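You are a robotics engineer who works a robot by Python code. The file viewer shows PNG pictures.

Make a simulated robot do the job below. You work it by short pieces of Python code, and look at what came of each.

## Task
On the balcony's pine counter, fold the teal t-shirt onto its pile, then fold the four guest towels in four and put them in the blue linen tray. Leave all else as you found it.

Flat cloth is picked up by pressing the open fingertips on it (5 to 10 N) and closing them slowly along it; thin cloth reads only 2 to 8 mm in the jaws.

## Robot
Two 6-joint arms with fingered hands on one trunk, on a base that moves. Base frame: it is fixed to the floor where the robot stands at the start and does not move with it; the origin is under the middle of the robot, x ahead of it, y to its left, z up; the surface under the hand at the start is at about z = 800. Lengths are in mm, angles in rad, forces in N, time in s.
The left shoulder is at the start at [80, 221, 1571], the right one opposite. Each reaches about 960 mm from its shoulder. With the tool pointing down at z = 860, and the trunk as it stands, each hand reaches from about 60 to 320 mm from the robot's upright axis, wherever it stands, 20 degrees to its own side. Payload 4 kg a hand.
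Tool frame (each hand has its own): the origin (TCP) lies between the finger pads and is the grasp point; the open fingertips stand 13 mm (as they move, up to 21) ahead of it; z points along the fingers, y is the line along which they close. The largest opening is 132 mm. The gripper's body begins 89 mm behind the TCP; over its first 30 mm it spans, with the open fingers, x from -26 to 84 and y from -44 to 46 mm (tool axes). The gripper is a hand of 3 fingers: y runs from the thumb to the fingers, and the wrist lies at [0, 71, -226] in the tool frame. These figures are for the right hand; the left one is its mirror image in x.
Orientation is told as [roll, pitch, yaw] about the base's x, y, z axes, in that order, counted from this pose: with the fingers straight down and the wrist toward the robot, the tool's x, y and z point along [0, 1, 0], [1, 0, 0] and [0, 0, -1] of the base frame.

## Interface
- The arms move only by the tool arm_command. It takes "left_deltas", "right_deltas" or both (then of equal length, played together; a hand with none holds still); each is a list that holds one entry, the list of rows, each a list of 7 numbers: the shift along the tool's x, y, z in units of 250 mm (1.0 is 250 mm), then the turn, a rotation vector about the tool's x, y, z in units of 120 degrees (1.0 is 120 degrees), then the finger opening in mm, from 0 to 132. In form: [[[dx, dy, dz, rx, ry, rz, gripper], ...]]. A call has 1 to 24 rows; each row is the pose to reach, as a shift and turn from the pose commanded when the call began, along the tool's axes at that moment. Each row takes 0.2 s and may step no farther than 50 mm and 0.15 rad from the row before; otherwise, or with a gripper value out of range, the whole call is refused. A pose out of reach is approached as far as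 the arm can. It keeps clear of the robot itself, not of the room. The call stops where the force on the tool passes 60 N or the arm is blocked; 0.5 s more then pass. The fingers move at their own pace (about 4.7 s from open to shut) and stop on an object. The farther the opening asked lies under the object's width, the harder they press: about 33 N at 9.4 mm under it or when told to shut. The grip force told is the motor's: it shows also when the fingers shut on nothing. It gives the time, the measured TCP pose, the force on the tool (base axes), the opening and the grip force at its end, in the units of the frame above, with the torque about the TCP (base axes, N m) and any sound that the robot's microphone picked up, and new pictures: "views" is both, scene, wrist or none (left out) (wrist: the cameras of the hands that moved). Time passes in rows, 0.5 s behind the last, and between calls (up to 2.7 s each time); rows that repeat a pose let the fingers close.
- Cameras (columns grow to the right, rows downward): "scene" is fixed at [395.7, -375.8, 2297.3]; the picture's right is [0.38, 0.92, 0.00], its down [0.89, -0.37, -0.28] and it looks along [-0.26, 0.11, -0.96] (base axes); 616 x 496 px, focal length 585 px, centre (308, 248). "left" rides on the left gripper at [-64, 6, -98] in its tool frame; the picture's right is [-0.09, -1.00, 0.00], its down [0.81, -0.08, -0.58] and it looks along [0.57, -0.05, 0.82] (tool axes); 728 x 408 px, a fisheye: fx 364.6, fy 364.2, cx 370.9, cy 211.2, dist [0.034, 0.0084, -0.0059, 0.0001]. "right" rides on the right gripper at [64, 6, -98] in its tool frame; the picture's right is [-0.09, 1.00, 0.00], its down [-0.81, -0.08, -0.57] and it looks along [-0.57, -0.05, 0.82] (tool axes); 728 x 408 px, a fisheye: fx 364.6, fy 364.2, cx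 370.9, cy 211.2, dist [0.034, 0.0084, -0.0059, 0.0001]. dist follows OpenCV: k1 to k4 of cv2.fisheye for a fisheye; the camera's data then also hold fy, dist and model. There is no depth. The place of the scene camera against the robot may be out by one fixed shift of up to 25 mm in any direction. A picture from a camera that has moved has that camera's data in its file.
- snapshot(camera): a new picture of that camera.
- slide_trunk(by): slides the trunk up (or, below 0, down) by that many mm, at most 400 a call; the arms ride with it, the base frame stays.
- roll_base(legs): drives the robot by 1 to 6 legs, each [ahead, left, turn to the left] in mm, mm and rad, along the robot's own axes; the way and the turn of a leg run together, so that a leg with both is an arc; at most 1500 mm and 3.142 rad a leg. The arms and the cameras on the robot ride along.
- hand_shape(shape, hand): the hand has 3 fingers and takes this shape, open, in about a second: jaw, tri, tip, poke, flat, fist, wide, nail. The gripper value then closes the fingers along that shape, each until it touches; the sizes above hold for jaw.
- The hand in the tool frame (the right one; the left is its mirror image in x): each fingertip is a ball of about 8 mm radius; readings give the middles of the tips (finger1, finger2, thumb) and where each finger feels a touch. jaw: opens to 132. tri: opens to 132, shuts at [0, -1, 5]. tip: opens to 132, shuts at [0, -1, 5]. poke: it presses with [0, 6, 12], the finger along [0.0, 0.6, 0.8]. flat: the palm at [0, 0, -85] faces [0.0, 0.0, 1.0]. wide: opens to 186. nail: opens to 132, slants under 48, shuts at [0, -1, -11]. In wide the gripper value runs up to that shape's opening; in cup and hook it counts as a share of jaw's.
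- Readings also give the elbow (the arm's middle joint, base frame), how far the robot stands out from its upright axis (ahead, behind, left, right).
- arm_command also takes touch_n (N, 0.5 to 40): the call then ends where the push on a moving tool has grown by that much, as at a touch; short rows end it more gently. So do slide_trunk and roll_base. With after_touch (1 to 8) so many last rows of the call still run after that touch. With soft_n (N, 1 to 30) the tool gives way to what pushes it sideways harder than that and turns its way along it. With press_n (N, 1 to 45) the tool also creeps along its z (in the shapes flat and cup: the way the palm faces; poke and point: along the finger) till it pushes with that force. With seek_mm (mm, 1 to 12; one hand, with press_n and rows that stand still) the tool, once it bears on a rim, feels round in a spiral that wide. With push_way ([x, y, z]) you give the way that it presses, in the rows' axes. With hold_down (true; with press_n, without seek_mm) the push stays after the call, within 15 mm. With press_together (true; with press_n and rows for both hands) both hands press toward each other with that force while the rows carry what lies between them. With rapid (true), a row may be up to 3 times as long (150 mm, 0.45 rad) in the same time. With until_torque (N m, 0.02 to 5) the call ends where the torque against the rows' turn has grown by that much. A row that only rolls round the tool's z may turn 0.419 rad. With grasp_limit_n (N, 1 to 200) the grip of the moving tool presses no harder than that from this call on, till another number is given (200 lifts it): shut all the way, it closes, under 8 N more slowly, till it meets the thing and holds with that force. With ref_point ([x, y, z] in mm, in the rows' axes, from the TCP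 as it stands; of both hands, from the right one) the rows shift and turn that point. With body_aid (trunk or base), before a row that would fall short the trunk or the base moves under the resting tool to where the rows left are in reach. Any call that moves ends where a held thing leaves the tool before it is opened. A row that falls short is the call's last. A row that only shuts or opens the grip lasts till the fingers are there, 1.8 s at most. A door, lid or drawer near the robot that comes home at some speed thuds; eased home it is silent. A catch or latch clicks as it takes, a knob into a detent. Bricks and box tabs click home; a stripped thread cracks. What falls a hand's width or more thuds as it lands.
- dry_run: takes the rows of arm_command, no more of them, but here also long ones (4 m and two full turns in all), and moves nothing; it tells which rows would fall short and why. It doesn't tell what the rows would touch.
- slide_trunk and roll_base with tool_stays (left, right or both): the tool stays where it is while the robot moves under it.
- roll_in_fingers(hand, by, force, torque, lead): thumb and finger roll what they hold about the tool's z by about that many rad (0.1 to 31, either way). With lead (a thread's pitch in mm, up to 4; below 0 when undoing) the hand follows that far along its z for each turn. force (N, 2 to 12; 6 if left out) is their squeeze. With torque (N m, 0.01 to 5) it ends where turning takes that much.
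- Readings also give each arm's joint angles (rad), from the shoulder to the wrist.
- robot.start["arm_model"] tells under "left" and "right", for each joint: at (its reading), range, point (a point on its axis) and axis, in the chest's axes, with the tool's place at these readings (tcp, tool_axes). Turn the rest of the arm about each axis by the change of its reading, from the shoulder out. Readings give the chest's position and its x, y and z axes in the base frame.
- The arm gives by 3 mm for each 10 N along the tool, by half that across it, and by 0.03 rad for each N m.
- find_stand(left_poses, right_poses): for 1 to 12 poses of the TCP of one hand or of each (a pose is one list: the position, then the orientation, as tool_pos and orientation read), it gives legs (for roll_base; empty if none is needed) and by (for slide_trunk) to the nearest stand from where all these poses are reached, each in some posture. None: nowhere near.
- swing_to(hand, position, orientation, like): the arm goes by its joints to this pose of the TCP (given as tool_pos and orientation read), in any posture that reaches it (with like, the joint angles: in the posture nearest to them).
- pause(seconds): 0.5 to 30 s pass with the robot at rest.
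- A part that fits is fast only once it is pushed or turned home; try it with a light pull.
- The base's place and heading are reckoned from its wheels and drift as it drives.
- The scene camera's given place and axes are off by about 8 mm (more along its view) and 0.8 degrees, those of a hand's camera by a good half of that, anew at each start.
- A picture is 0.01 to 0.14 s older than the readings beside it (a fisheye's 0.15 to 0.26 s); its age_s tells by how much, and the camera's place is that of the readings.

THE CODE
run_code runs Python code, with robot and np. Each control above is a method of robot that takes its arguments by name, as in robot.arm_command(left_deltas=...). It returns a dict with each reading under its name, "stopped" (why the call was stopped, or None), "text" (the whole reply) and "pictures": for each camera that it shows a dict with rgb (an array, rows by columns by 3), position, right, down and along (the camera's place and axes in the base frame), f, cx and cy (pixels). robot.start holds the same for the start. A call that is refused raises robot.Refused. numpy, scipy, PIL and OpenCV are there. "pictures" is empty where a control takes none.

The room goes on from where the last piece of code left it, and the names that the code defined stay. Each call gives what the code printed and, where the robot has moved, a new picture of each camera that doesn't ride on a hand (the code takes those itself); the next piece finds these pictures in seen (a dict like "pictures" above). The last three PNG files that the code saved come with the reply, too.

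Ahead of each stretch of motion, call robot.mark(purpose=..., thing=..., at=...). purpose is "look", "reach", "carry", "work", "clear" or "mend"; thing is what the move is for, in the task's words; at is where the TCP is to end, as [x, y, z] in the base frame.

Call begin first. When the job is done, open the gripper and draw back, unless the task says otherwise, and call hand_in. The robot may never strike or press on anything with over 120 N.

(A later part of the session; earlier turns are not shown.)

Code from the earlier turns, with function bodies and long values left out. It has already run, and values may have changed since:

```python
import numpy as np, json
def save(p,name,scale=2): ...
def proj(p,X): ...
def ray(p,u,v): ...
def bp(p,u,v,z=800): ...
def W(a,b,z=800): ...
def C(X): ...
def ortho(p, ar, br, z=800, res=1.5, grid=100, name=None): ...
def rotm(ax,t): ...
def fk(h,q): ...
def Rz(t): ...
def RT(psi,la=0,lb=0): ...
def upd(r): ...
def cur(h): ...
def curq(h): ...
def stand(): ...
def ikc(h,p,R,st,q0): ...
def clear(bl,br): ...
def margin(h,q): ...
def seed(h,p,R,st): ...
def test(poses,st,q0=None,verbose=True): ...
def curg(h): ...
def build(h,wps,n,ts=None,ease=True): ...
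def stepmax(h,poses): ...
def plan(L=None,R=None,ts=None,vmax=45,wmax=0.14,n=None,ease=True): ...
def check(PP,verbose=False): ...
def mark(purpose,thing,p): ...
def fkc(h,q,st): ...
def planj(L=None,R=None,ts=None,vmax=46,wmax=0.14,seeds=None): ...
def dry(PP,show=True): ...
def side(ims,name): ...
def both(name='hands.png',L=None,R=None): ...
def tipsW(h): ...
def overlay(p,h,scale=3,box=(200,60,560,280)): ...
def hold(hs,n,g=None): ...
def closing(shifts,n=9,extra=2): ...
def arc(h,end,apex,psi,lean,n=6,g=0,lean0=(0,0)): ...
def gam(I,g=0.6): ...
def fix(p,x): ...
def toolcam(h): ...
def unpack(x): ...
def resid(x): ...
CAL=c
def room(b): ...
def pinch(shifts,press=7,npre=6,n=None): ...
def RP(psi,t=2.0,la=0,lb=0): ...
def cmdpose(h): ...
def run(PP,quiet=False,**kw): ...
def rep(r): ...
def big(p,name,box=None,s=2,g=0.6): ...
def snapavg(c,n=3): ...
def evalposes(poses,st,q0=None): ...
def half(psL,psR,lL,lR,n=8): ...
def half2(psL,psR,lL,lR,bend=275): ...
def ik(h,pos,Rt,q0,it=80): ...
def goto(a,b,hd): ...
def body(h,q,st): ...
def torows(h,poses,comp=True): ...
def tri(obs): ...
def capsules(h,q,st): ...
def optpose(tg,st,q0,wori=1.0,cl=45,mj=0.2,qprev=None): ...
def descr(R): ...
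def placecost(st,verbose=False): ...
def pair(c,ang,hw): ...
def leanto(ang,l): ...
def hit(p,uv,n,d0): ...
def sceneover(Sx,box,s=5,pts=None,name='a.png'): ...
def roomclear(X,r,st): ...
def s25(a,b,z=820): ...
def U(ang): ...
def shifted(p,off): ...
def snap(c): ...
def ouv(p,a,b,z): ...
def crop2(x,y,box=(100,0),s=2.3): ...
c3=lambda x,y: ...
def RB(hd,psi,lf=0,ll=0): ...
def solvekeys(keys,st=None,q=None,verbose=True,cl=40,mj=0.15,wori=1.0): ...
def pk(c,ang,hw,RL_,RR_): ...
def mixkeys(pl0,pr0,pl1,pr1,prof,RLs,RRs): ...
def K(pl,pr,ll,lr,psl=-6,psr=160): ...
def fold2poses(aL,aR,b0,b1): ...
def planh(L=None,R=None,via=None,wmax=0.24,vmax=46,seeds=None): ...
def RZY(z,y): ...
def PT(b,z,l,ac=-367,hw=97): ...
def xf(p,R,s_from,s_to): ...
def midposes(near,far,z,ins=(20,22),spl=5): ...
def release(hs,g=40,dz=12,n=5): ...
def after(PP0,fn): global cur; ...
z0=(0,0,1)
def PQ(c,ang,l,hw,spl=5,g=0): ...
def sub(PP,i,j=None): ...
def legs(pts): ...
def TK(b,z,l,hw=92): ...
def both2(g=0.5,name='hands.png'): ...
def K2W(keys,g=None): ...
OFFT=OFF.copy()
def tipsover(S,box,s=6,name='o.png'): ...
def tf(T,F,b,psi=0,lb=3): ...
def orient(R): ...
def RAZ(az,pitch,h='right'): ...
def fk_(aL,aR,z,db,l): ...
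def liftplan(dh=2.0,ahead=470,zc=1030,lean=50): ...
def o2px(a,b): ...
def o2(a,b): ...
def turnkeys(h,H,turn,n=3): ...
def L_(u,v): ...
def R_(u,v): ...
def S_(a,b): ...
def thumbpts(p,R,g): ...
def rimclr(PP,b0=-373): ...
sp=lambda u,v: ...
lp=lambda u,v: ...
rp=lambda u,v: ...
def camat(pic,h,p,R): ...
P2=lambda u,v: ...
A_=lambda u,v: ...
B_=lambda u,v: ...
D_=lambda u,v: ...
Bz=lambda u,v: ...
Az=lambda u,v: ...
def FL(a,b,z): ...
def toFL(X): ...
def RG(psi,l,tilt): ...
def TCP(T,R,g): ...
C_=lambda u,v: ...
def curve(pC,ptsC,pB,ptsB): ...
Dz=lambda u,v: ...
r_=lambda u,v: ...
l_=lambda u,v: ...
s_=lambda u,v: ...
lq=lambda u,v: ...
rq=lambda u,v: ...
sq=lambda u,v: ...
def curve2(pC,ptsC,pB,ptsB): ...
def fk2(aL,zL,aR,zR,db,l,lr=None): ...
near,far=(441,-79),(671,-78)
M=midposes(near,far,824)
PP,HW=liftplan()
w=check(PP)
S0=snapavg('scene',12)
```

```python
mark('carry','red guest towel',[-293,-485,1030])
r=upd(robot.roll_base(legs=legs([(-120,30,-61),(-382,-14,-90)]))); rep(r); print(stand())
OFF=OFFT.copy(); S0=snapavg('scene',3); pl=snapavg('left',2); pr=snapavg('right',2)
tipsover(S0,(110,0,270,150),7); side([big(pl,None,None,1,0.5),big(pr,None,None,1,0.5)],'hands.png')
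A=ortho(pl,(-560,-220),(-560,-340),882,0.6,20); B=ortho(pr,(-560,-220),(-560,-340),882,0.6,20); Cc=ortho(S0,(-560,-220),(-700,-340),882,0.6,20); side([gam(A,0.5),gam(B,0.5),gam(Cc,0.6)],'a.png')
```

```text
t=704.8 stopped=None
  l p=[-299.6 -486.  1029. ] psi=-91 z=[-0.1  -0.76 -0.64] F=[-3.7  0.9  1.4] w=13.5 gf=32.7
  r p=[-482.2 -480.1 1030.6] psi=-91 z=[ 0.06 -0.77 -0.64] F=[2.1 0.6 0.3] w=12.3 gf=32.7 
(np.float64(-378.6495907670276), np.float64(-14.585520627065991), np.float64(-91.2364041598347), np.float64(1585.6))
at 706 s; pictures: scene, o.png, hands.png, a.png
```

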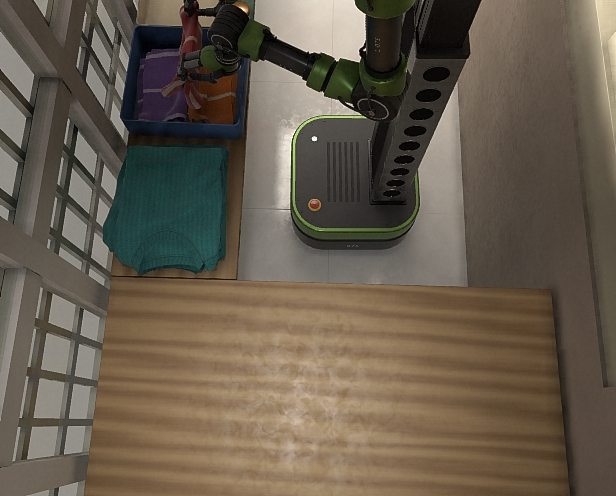

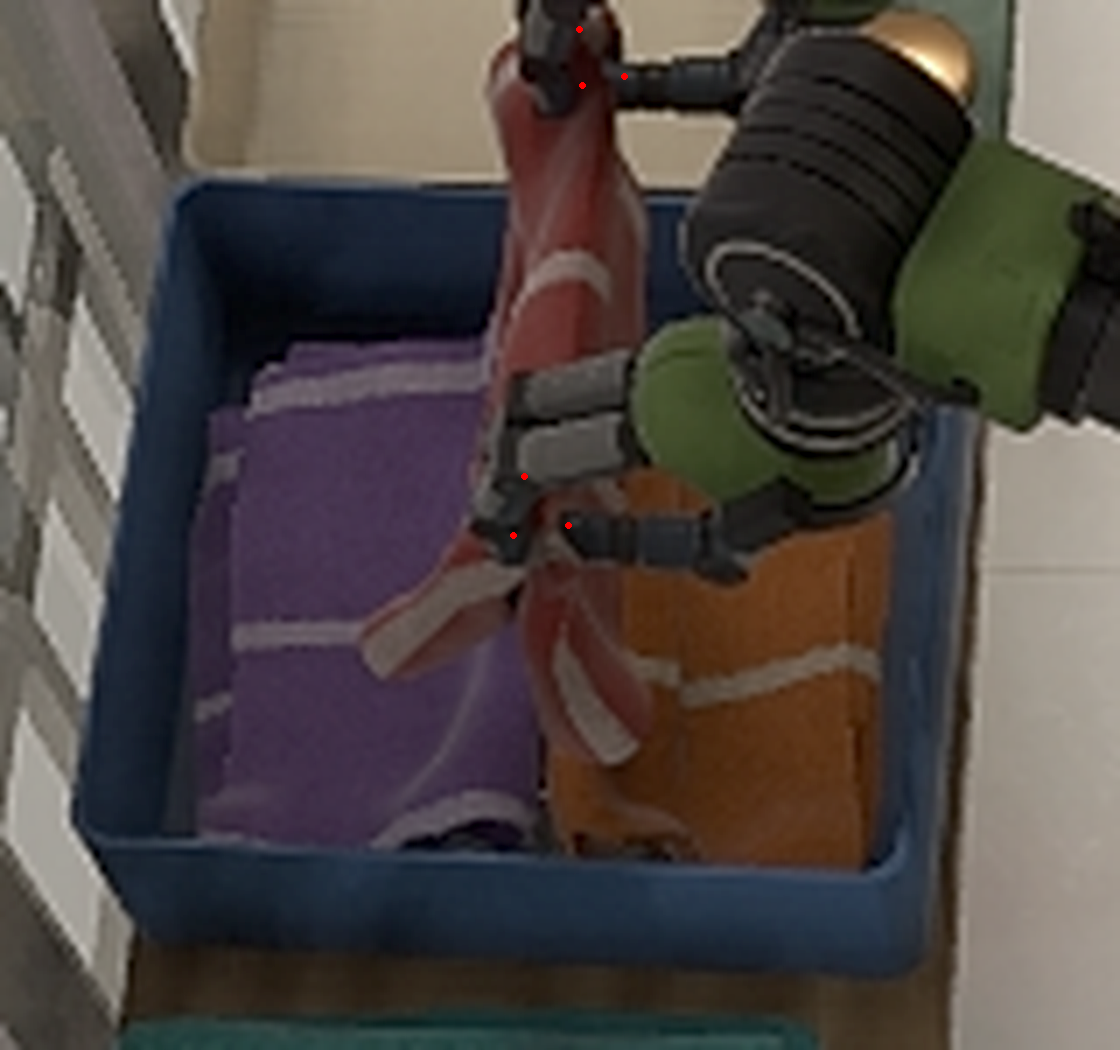

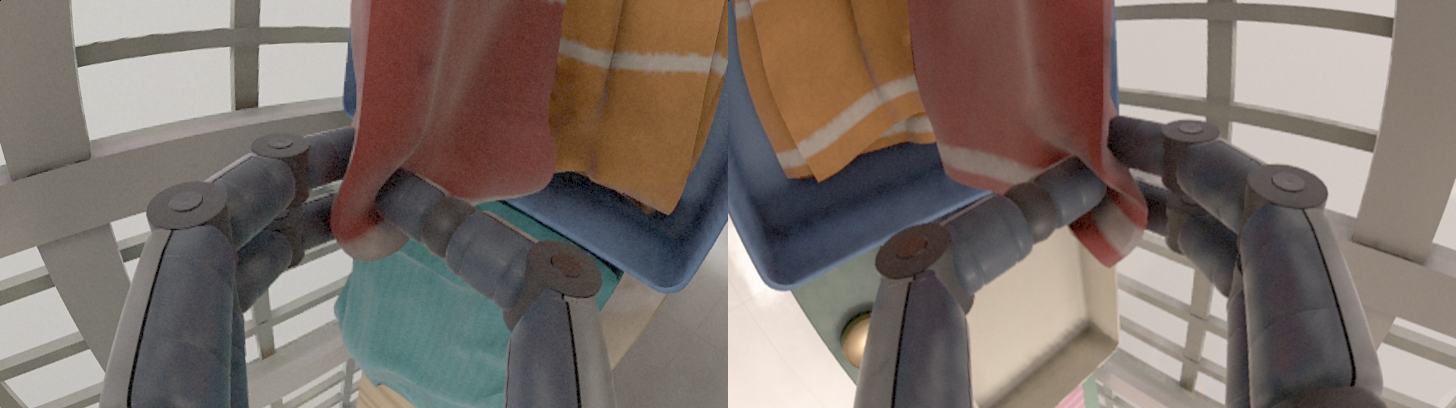

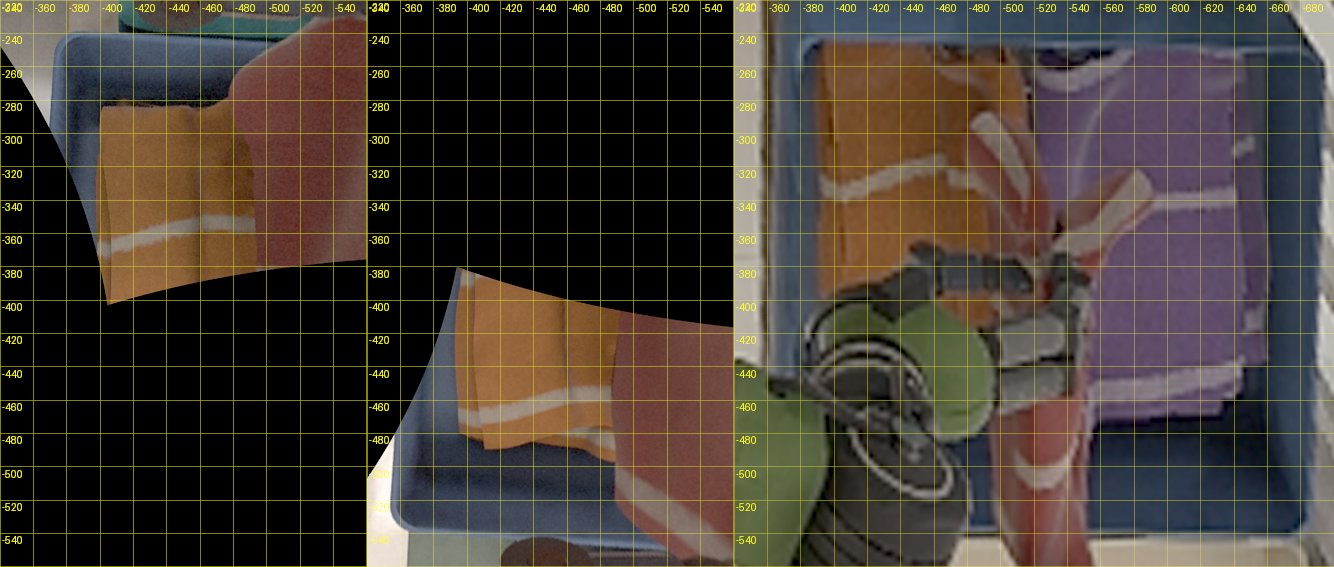

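```python
AC=-383; hw=91
keys=[TK(-556,1020,57,hw),TK(-598,984,63,hw),TK(-644,976,69,hw),TK(-648,958,68,hw),TK(-624,938,63,hw),TK(-594,914,57,hw),TK(-572,900,52,hw)]
LW,q=solvekeys(keys,cl=20,verbose=False)
PP=plan(L=LW['left'],R=LW['right'],ts=np.array([75,130,180,205,240,280,308.]),vmax=27)
w=check(PP)
if w['e']<2 and w['clr']>15 and w['W']>15 and dry(PP,False):
    mark('carry','red guest towel',[AC+91,-560,892]); run(PP)
    S0=snapavg('scene',2); big(S0,'a.png',(110,0,260,150),6,0.6); pl=snapavg('left',3); pr=snapavg('right',3)
    big(pl,'b.png',None,2,0.45); big(pr,'c.png',None,2,0.45)
```

```text
rows 17 {'e': 0.29, 'clr': 28.61, 'm': 0.48, 'L': 422.0, 'B': 1057.0, 'W': 46.0, 'Z': 128.0, 'dq': 0.12} {'left': array([-0.3, -0. ,  1.3, -0. , -1.1,  0.3]), 'right': array([-0.3,  0. ,  1.3,  0. , -1.1,  0.2])}
t=710.0 stopped=None
  l p=[-292.9 -571.6  900.4] psi=-90 z=[-0.09 -0.79 -0.61] F=[-3.1  0.9  1.3] w=13.5 gf=32.9
  r p=[-474.  -572.   899.5] psi=-90 z=[ 0.09 -0.79 -0.61] F=[2.  0.7 0. ] w=12.0 gf=33.1
at 712 s; pictures: scene, a.png, b.png, c.png
```

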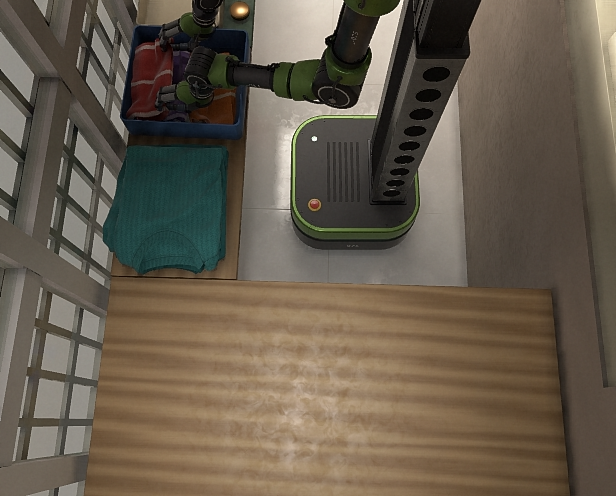

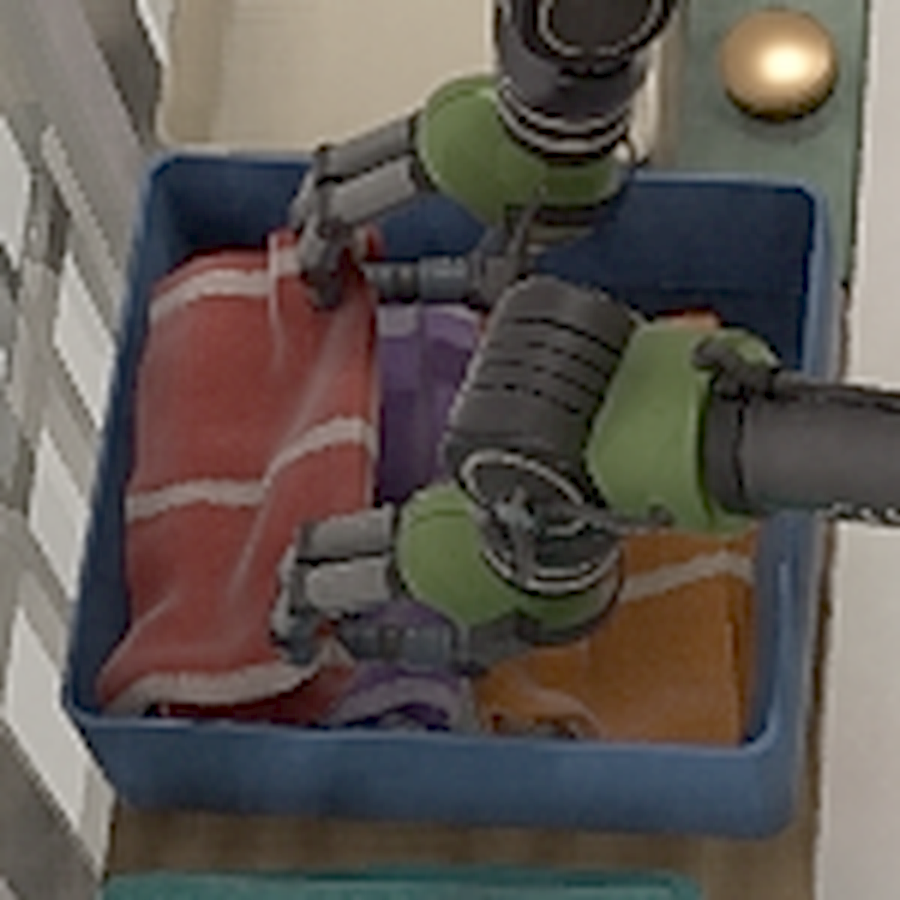

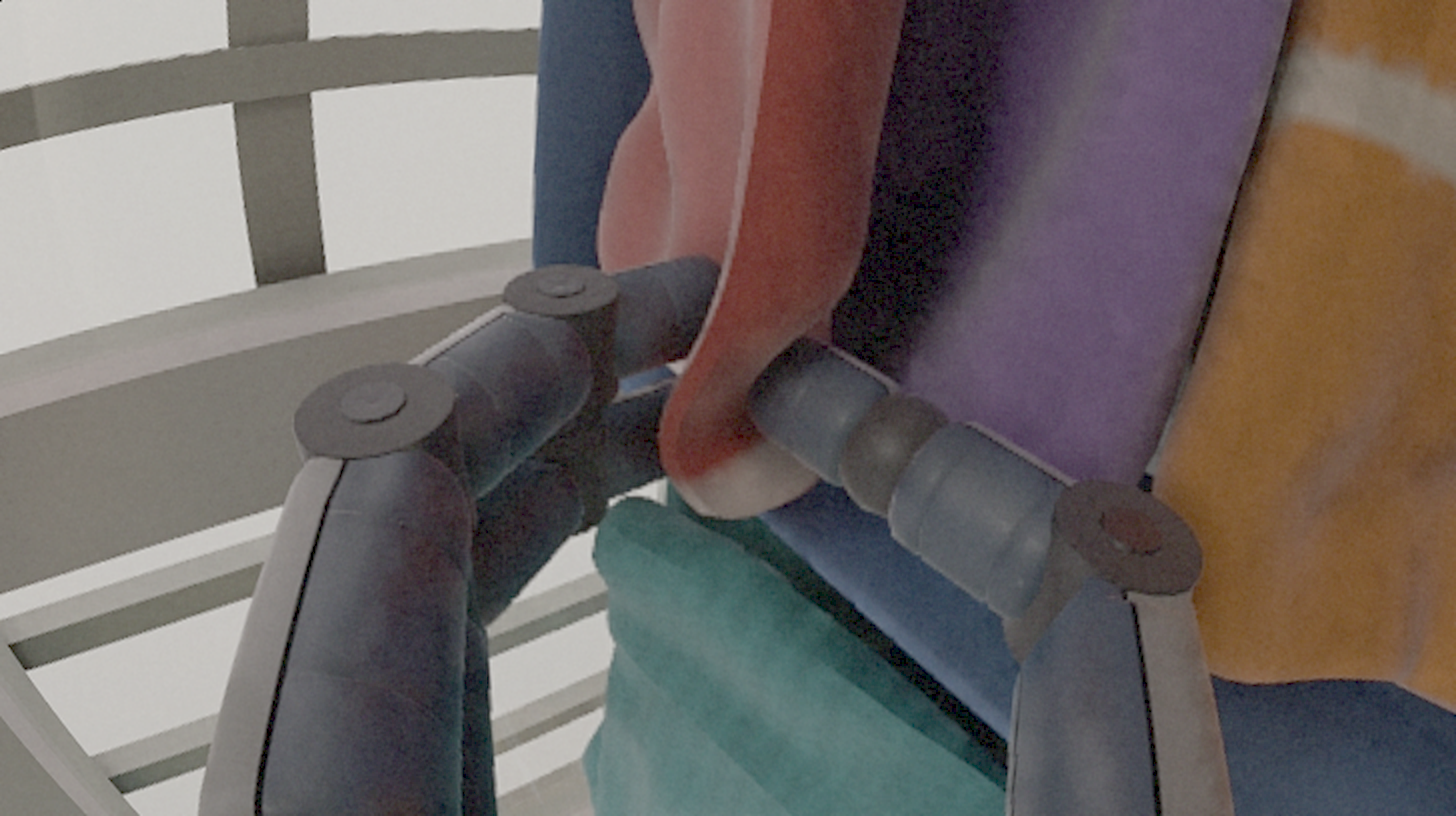

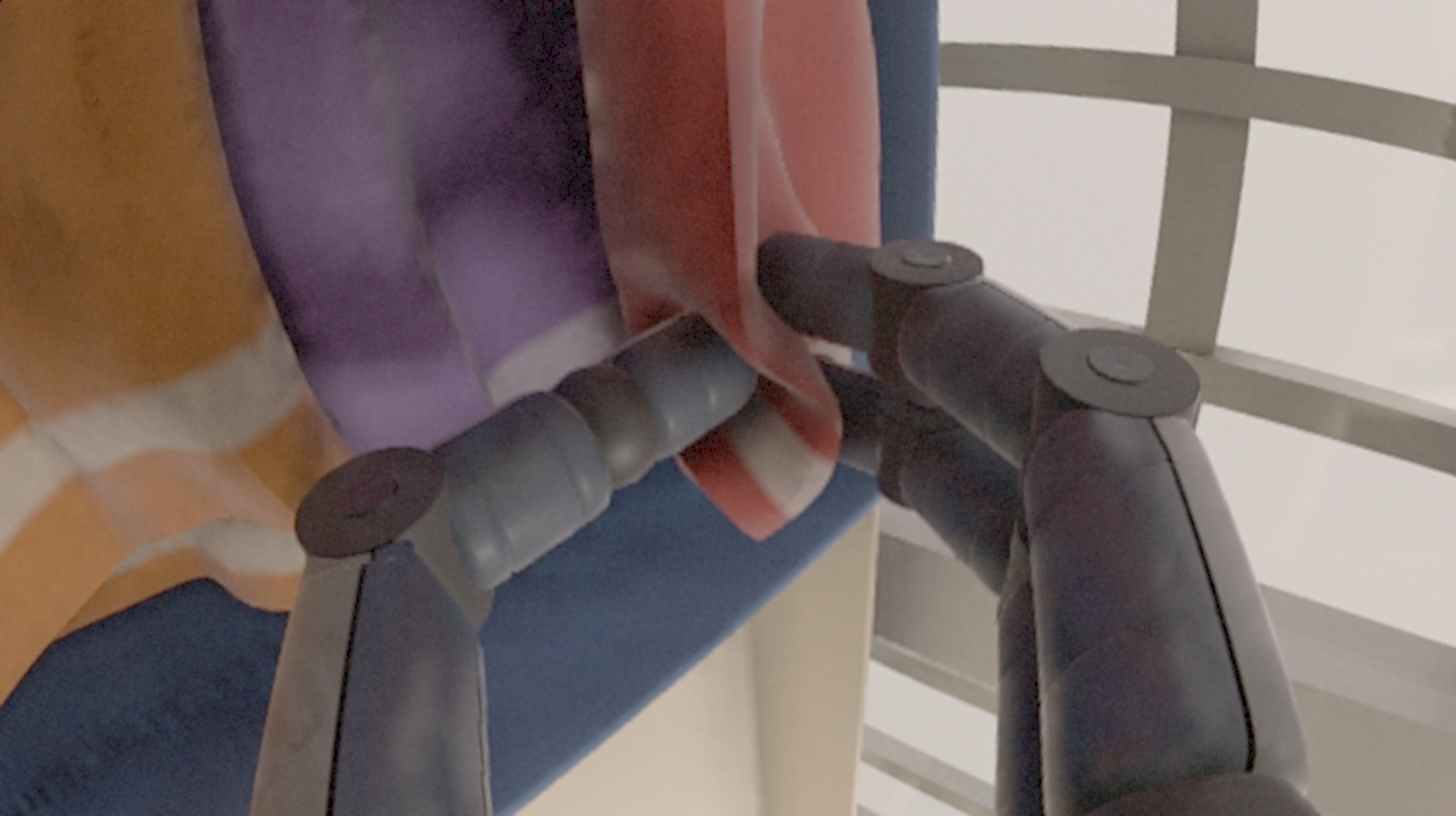

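```python
P0=plan(**K2W([TK(-556,891,47,hw)]),vmax=9)
P1=after(P0,lambda:plan(**K2W([TK(-550,902,41,hw)],44),n=6,ease=False))
PP=after(P1,lambda:plan(**K2W([TK(-532,928,37,96),TK(-495,980,38,110),TK(-470,1015,42,125)],44),vmax=36))
w=check(PP)
if w['e']<2 and w['clr']>15 and dry(PP,False):
    run(P0,quiet=True); mark('clear','red guest towel',[AC+125,-470,1015]); run(sub(PP,len(P0['left'])))
    S0=snapavg('scene',6); big(S0,'o.png',(115,15,255,140),8,0.55); pl=snapavg('left',3); pr=snapavg('right',3)
    big(pl,'a.png',(260,0,728,230),3,0.5); big(pr,'b.png',(0,0,470,240),3,0.5)
```

```text
rows 17 {'e': 0.23, 'clr': 28.11, 'm': 0.32, 'L': 421.0, 'B': 1061.0, 'W': 116.0, 'Z': 126.0, 'dq': 0.14} {'left': array([-0.3, -0.3,  2. ,  0.1, -1.7,  0.2]), 'right': array([-0.3, -0.2,  2. ,  0.1, -1.7,  0.2])}
t=716.4 stopped=None
  l p=[-258.3 -468.6 1015.2] psi=-90 z=[-0.09 -0.66 -0.74] F=[-2.   0.4  1.1] w=45.0 gf=0.0
  r p=[-507.2 -469.4 1016.1] psi=-90 z=[ 0.09 -0.67 -0.74] F=[1.2 0.9 0.4] w=45.0 gf=0.1
at 716 s; pictures: scene, o.png, a.png, b.png
```

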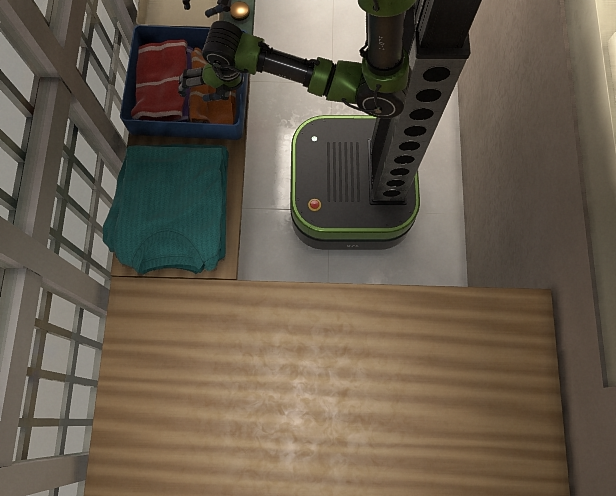

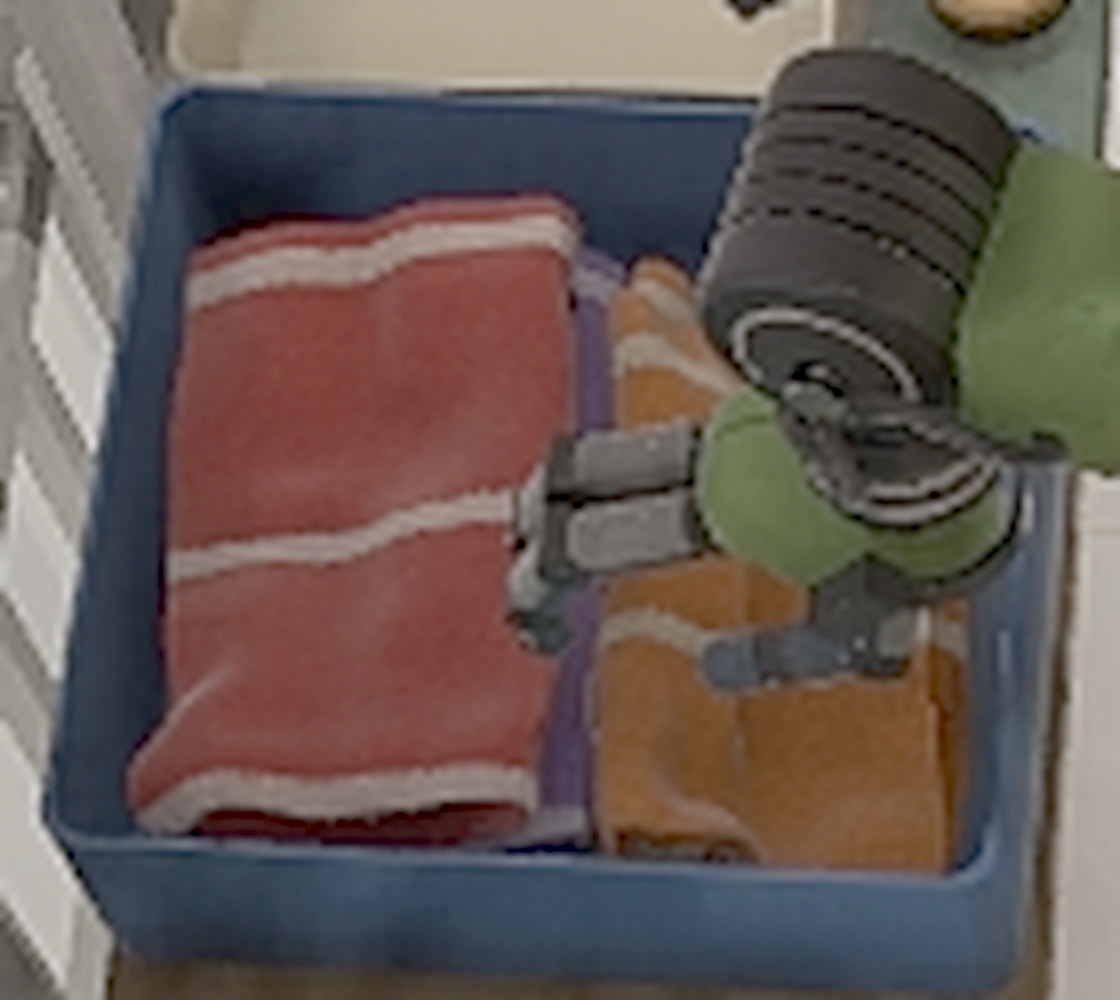

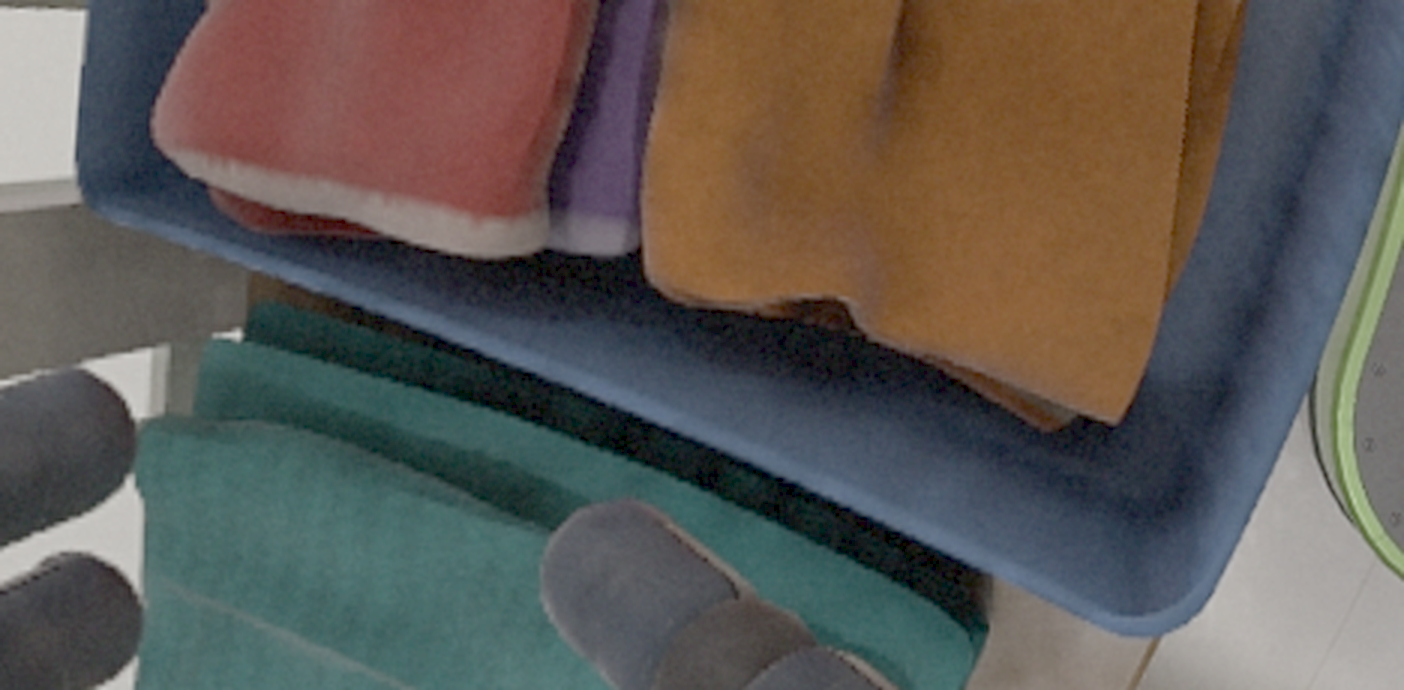

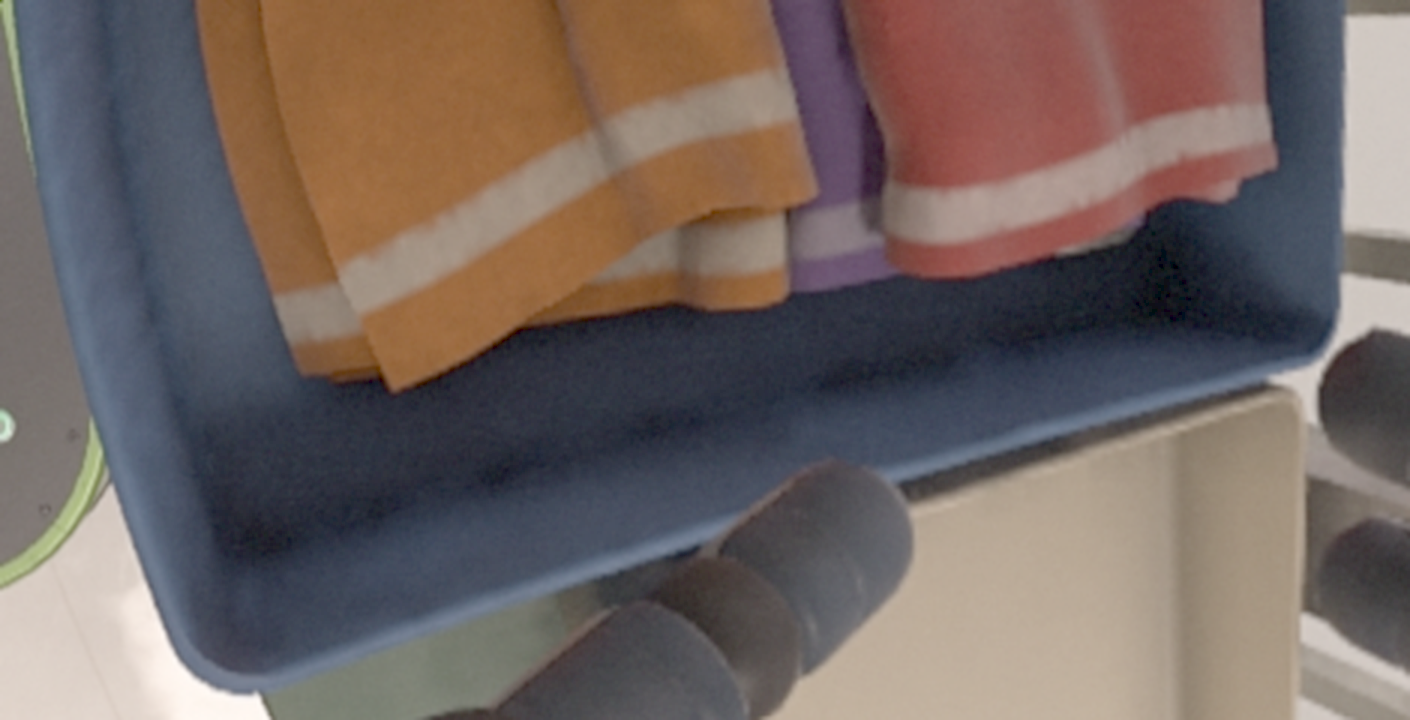

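```python
sp=lambda u,v:(115+u/8,15+v/8); lp=lambda u,v:(260+u/3,v/3); rp=lambda u,v:(u/3,v/3)
for nm,o in [('red far R corner',[(S0,sp(190,250)),(pr,rp(1277,168))]),('red crease R stripe',[(S0,sp(572,240)),(pr,rp(890,212))]),('red crease L',[(S0,sp(533,795)),(pl,lp(547,232))]),('red far L',[(S0,sp(135,815)),(pl,lp(160,150))]),('red L stripe top',[(S0,sp(220,772)),(pl,lp(245,165))]),('orange near L',[(S0,sp(948,868)),(pl,lp(1135,370))])]:
    print(nm,tri(o))
S00=fix(robot.start['pictures']['scene'],CAL['scene'])
side([big(S00,None,(90,0,290,300),3.2,0.7),big(S0,None,(90,0,290,300),3.2,0.7)],'o.png')
```

```text
red far R corner (array([-498.4, -679.3,  854.6]), [3.1, 3.1])
red crease R stripe (array([-493.1, -537.5,  863.2]), [4.4, 4.4])
red crease L (array([-276.1, -533.2,  869.6]), [1.9, 1.9])
red far L (array([-274.4, -672.9,  861.6]), [3.8, 3.8])
red L stripe top (array([-279.5, -637.1,  868.8]), [4.8, 4.8])
orange near L (array([-277.9, -399.8,  824.7]), [1.8, 1.8])
at 716 s; pictures: o.png
```

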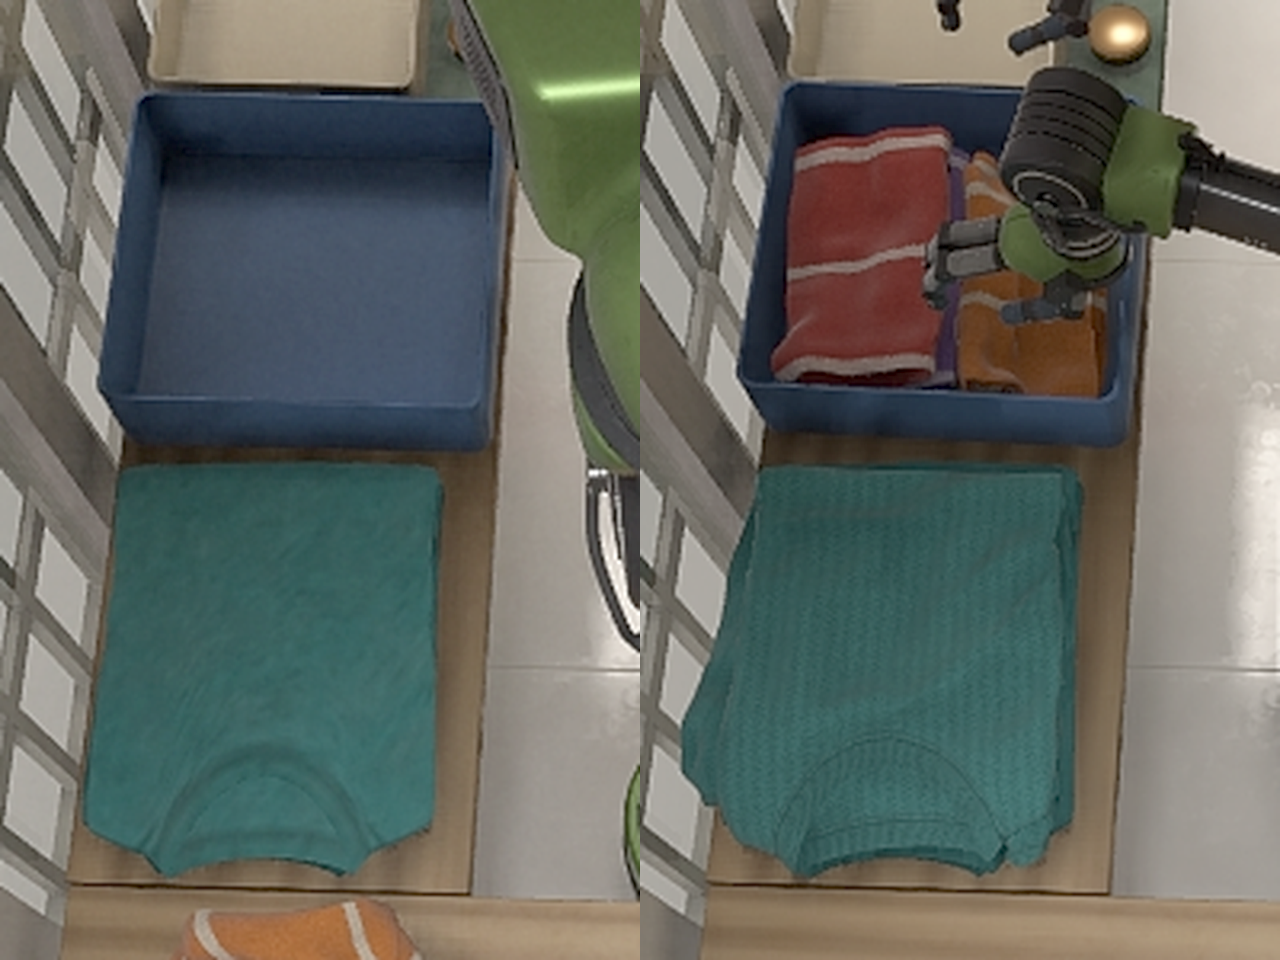

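```python
PP=plan(**K2W([TK(-345,1060,50,150)],90),n=9)
w=check(PP)
if w['e']<2 and w['clr']>15 and w['m']>0.03 and dry(PP,False):
    mark('clear','blue linen tray',[AC+150,-345,1060]); run(PP)
S0=snapavg('scene',8); big(S0,'o.png',(95,15,265,285),4.5,0.6); both2(0.55)
Sa=shifted(S00,OFF)
print('tray start',[hit(Sa,(90+u/3.2,v/3.2),z0,882).tolist() for u,v in ((140,95),(100,388),(478,404))])
print('tray now  ',[hit(S0,(90+(u-640)/3.2,v/3.2),z0,882).tolist() for u,v in ((785,83),(739,378),(1115,401))])
```

```text
rows 9 {'e': 0.29, 'clr': 99.99, 'm': 0.23, 'L': 277.0, 'B': 992.0, 'W': 213.0, 'Z': 261.0, 'dq': 0.07} {'left': array([-0.4, -0.7,  2.3, -0. , -1.5,  0.4]), 'right': array([-0.4, -0.7,  2.3,  0. , -1.5,  0.3])}
t=719.5 stopped=None
  l p=[-234.3 -345.5 1059.3] psi=-90 z=[-0.09 -0.77 -0.64] F=[-2.3  1.2  1.3] w=89.7 gf=0.0
  r p=[-533.  -344.7 1060.5] psi=-90 z=[ 0.08 -0.76 -0.64] F=[0.9 0.9 0. ] w=89.7 gf=0.0 
tray start [[-527.0, -686.0, 882.0], [-245.0, -688.0, 882.0], [-238.0, -375.0, 882.0]]
tray now   [[-539.0, -683.0, 882.0], [-254.0, -690.0, 882.0], [-241.0, -378.0, 882.0]]
at 720 s; pictures: scene, o.png, hands.png
```

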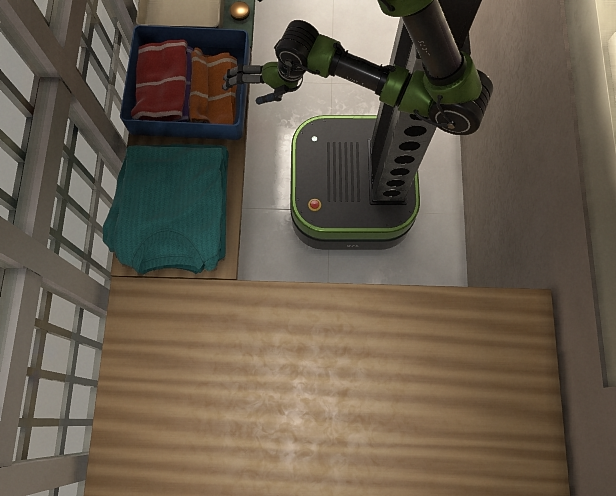

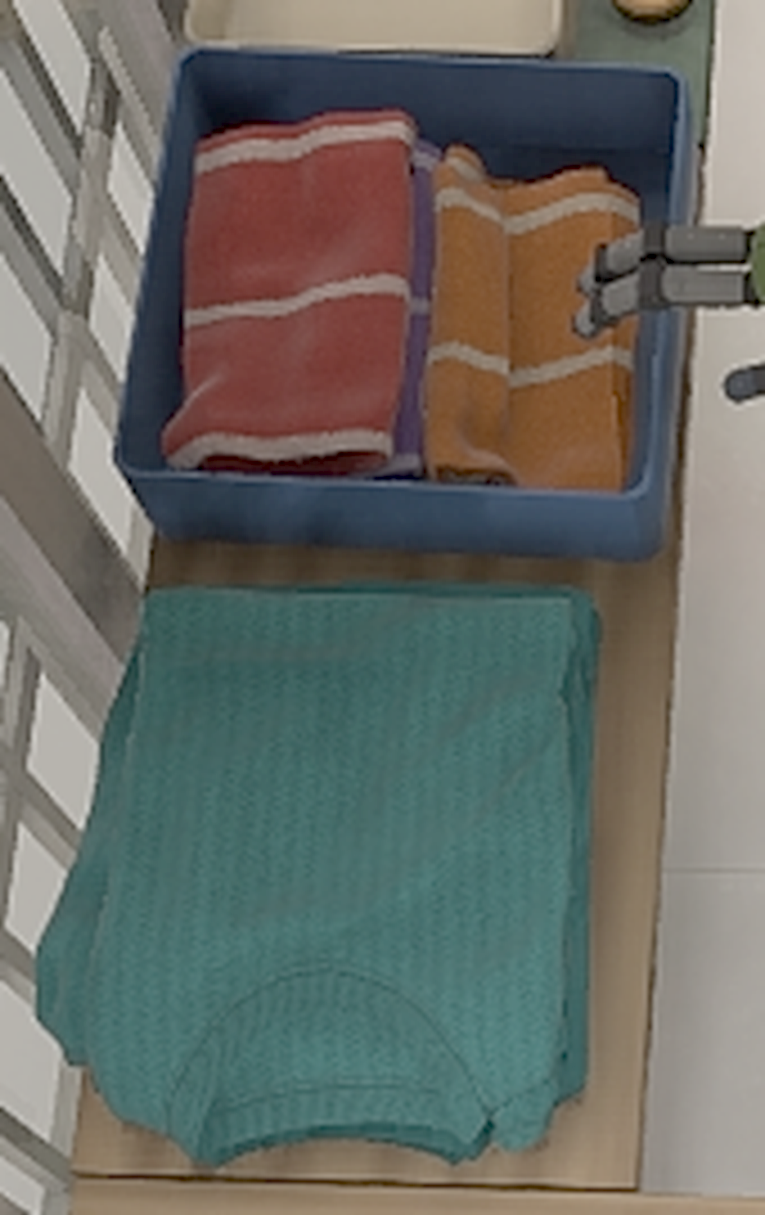

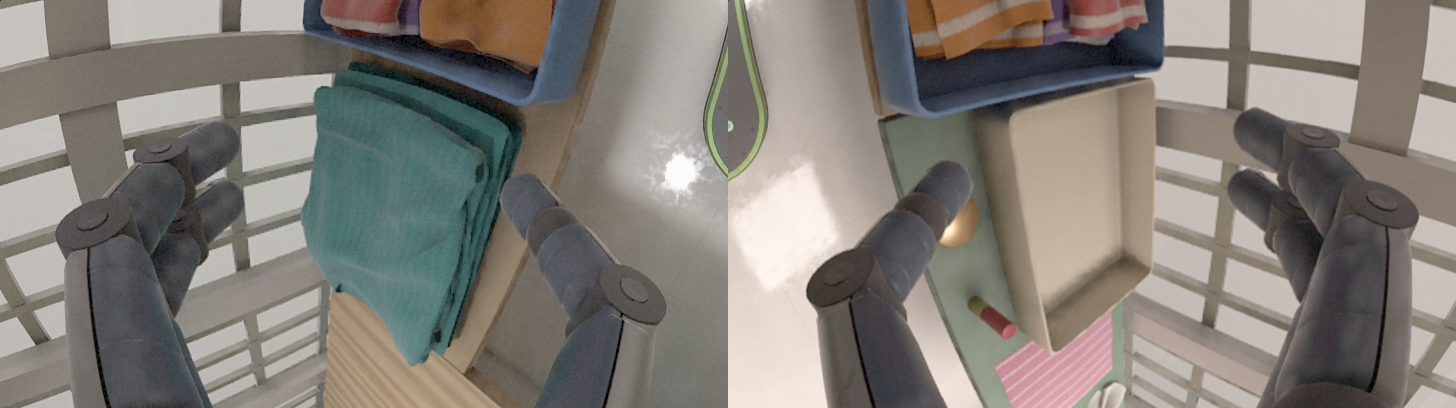

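Request:
hand_in()

```text
Handed in.
```

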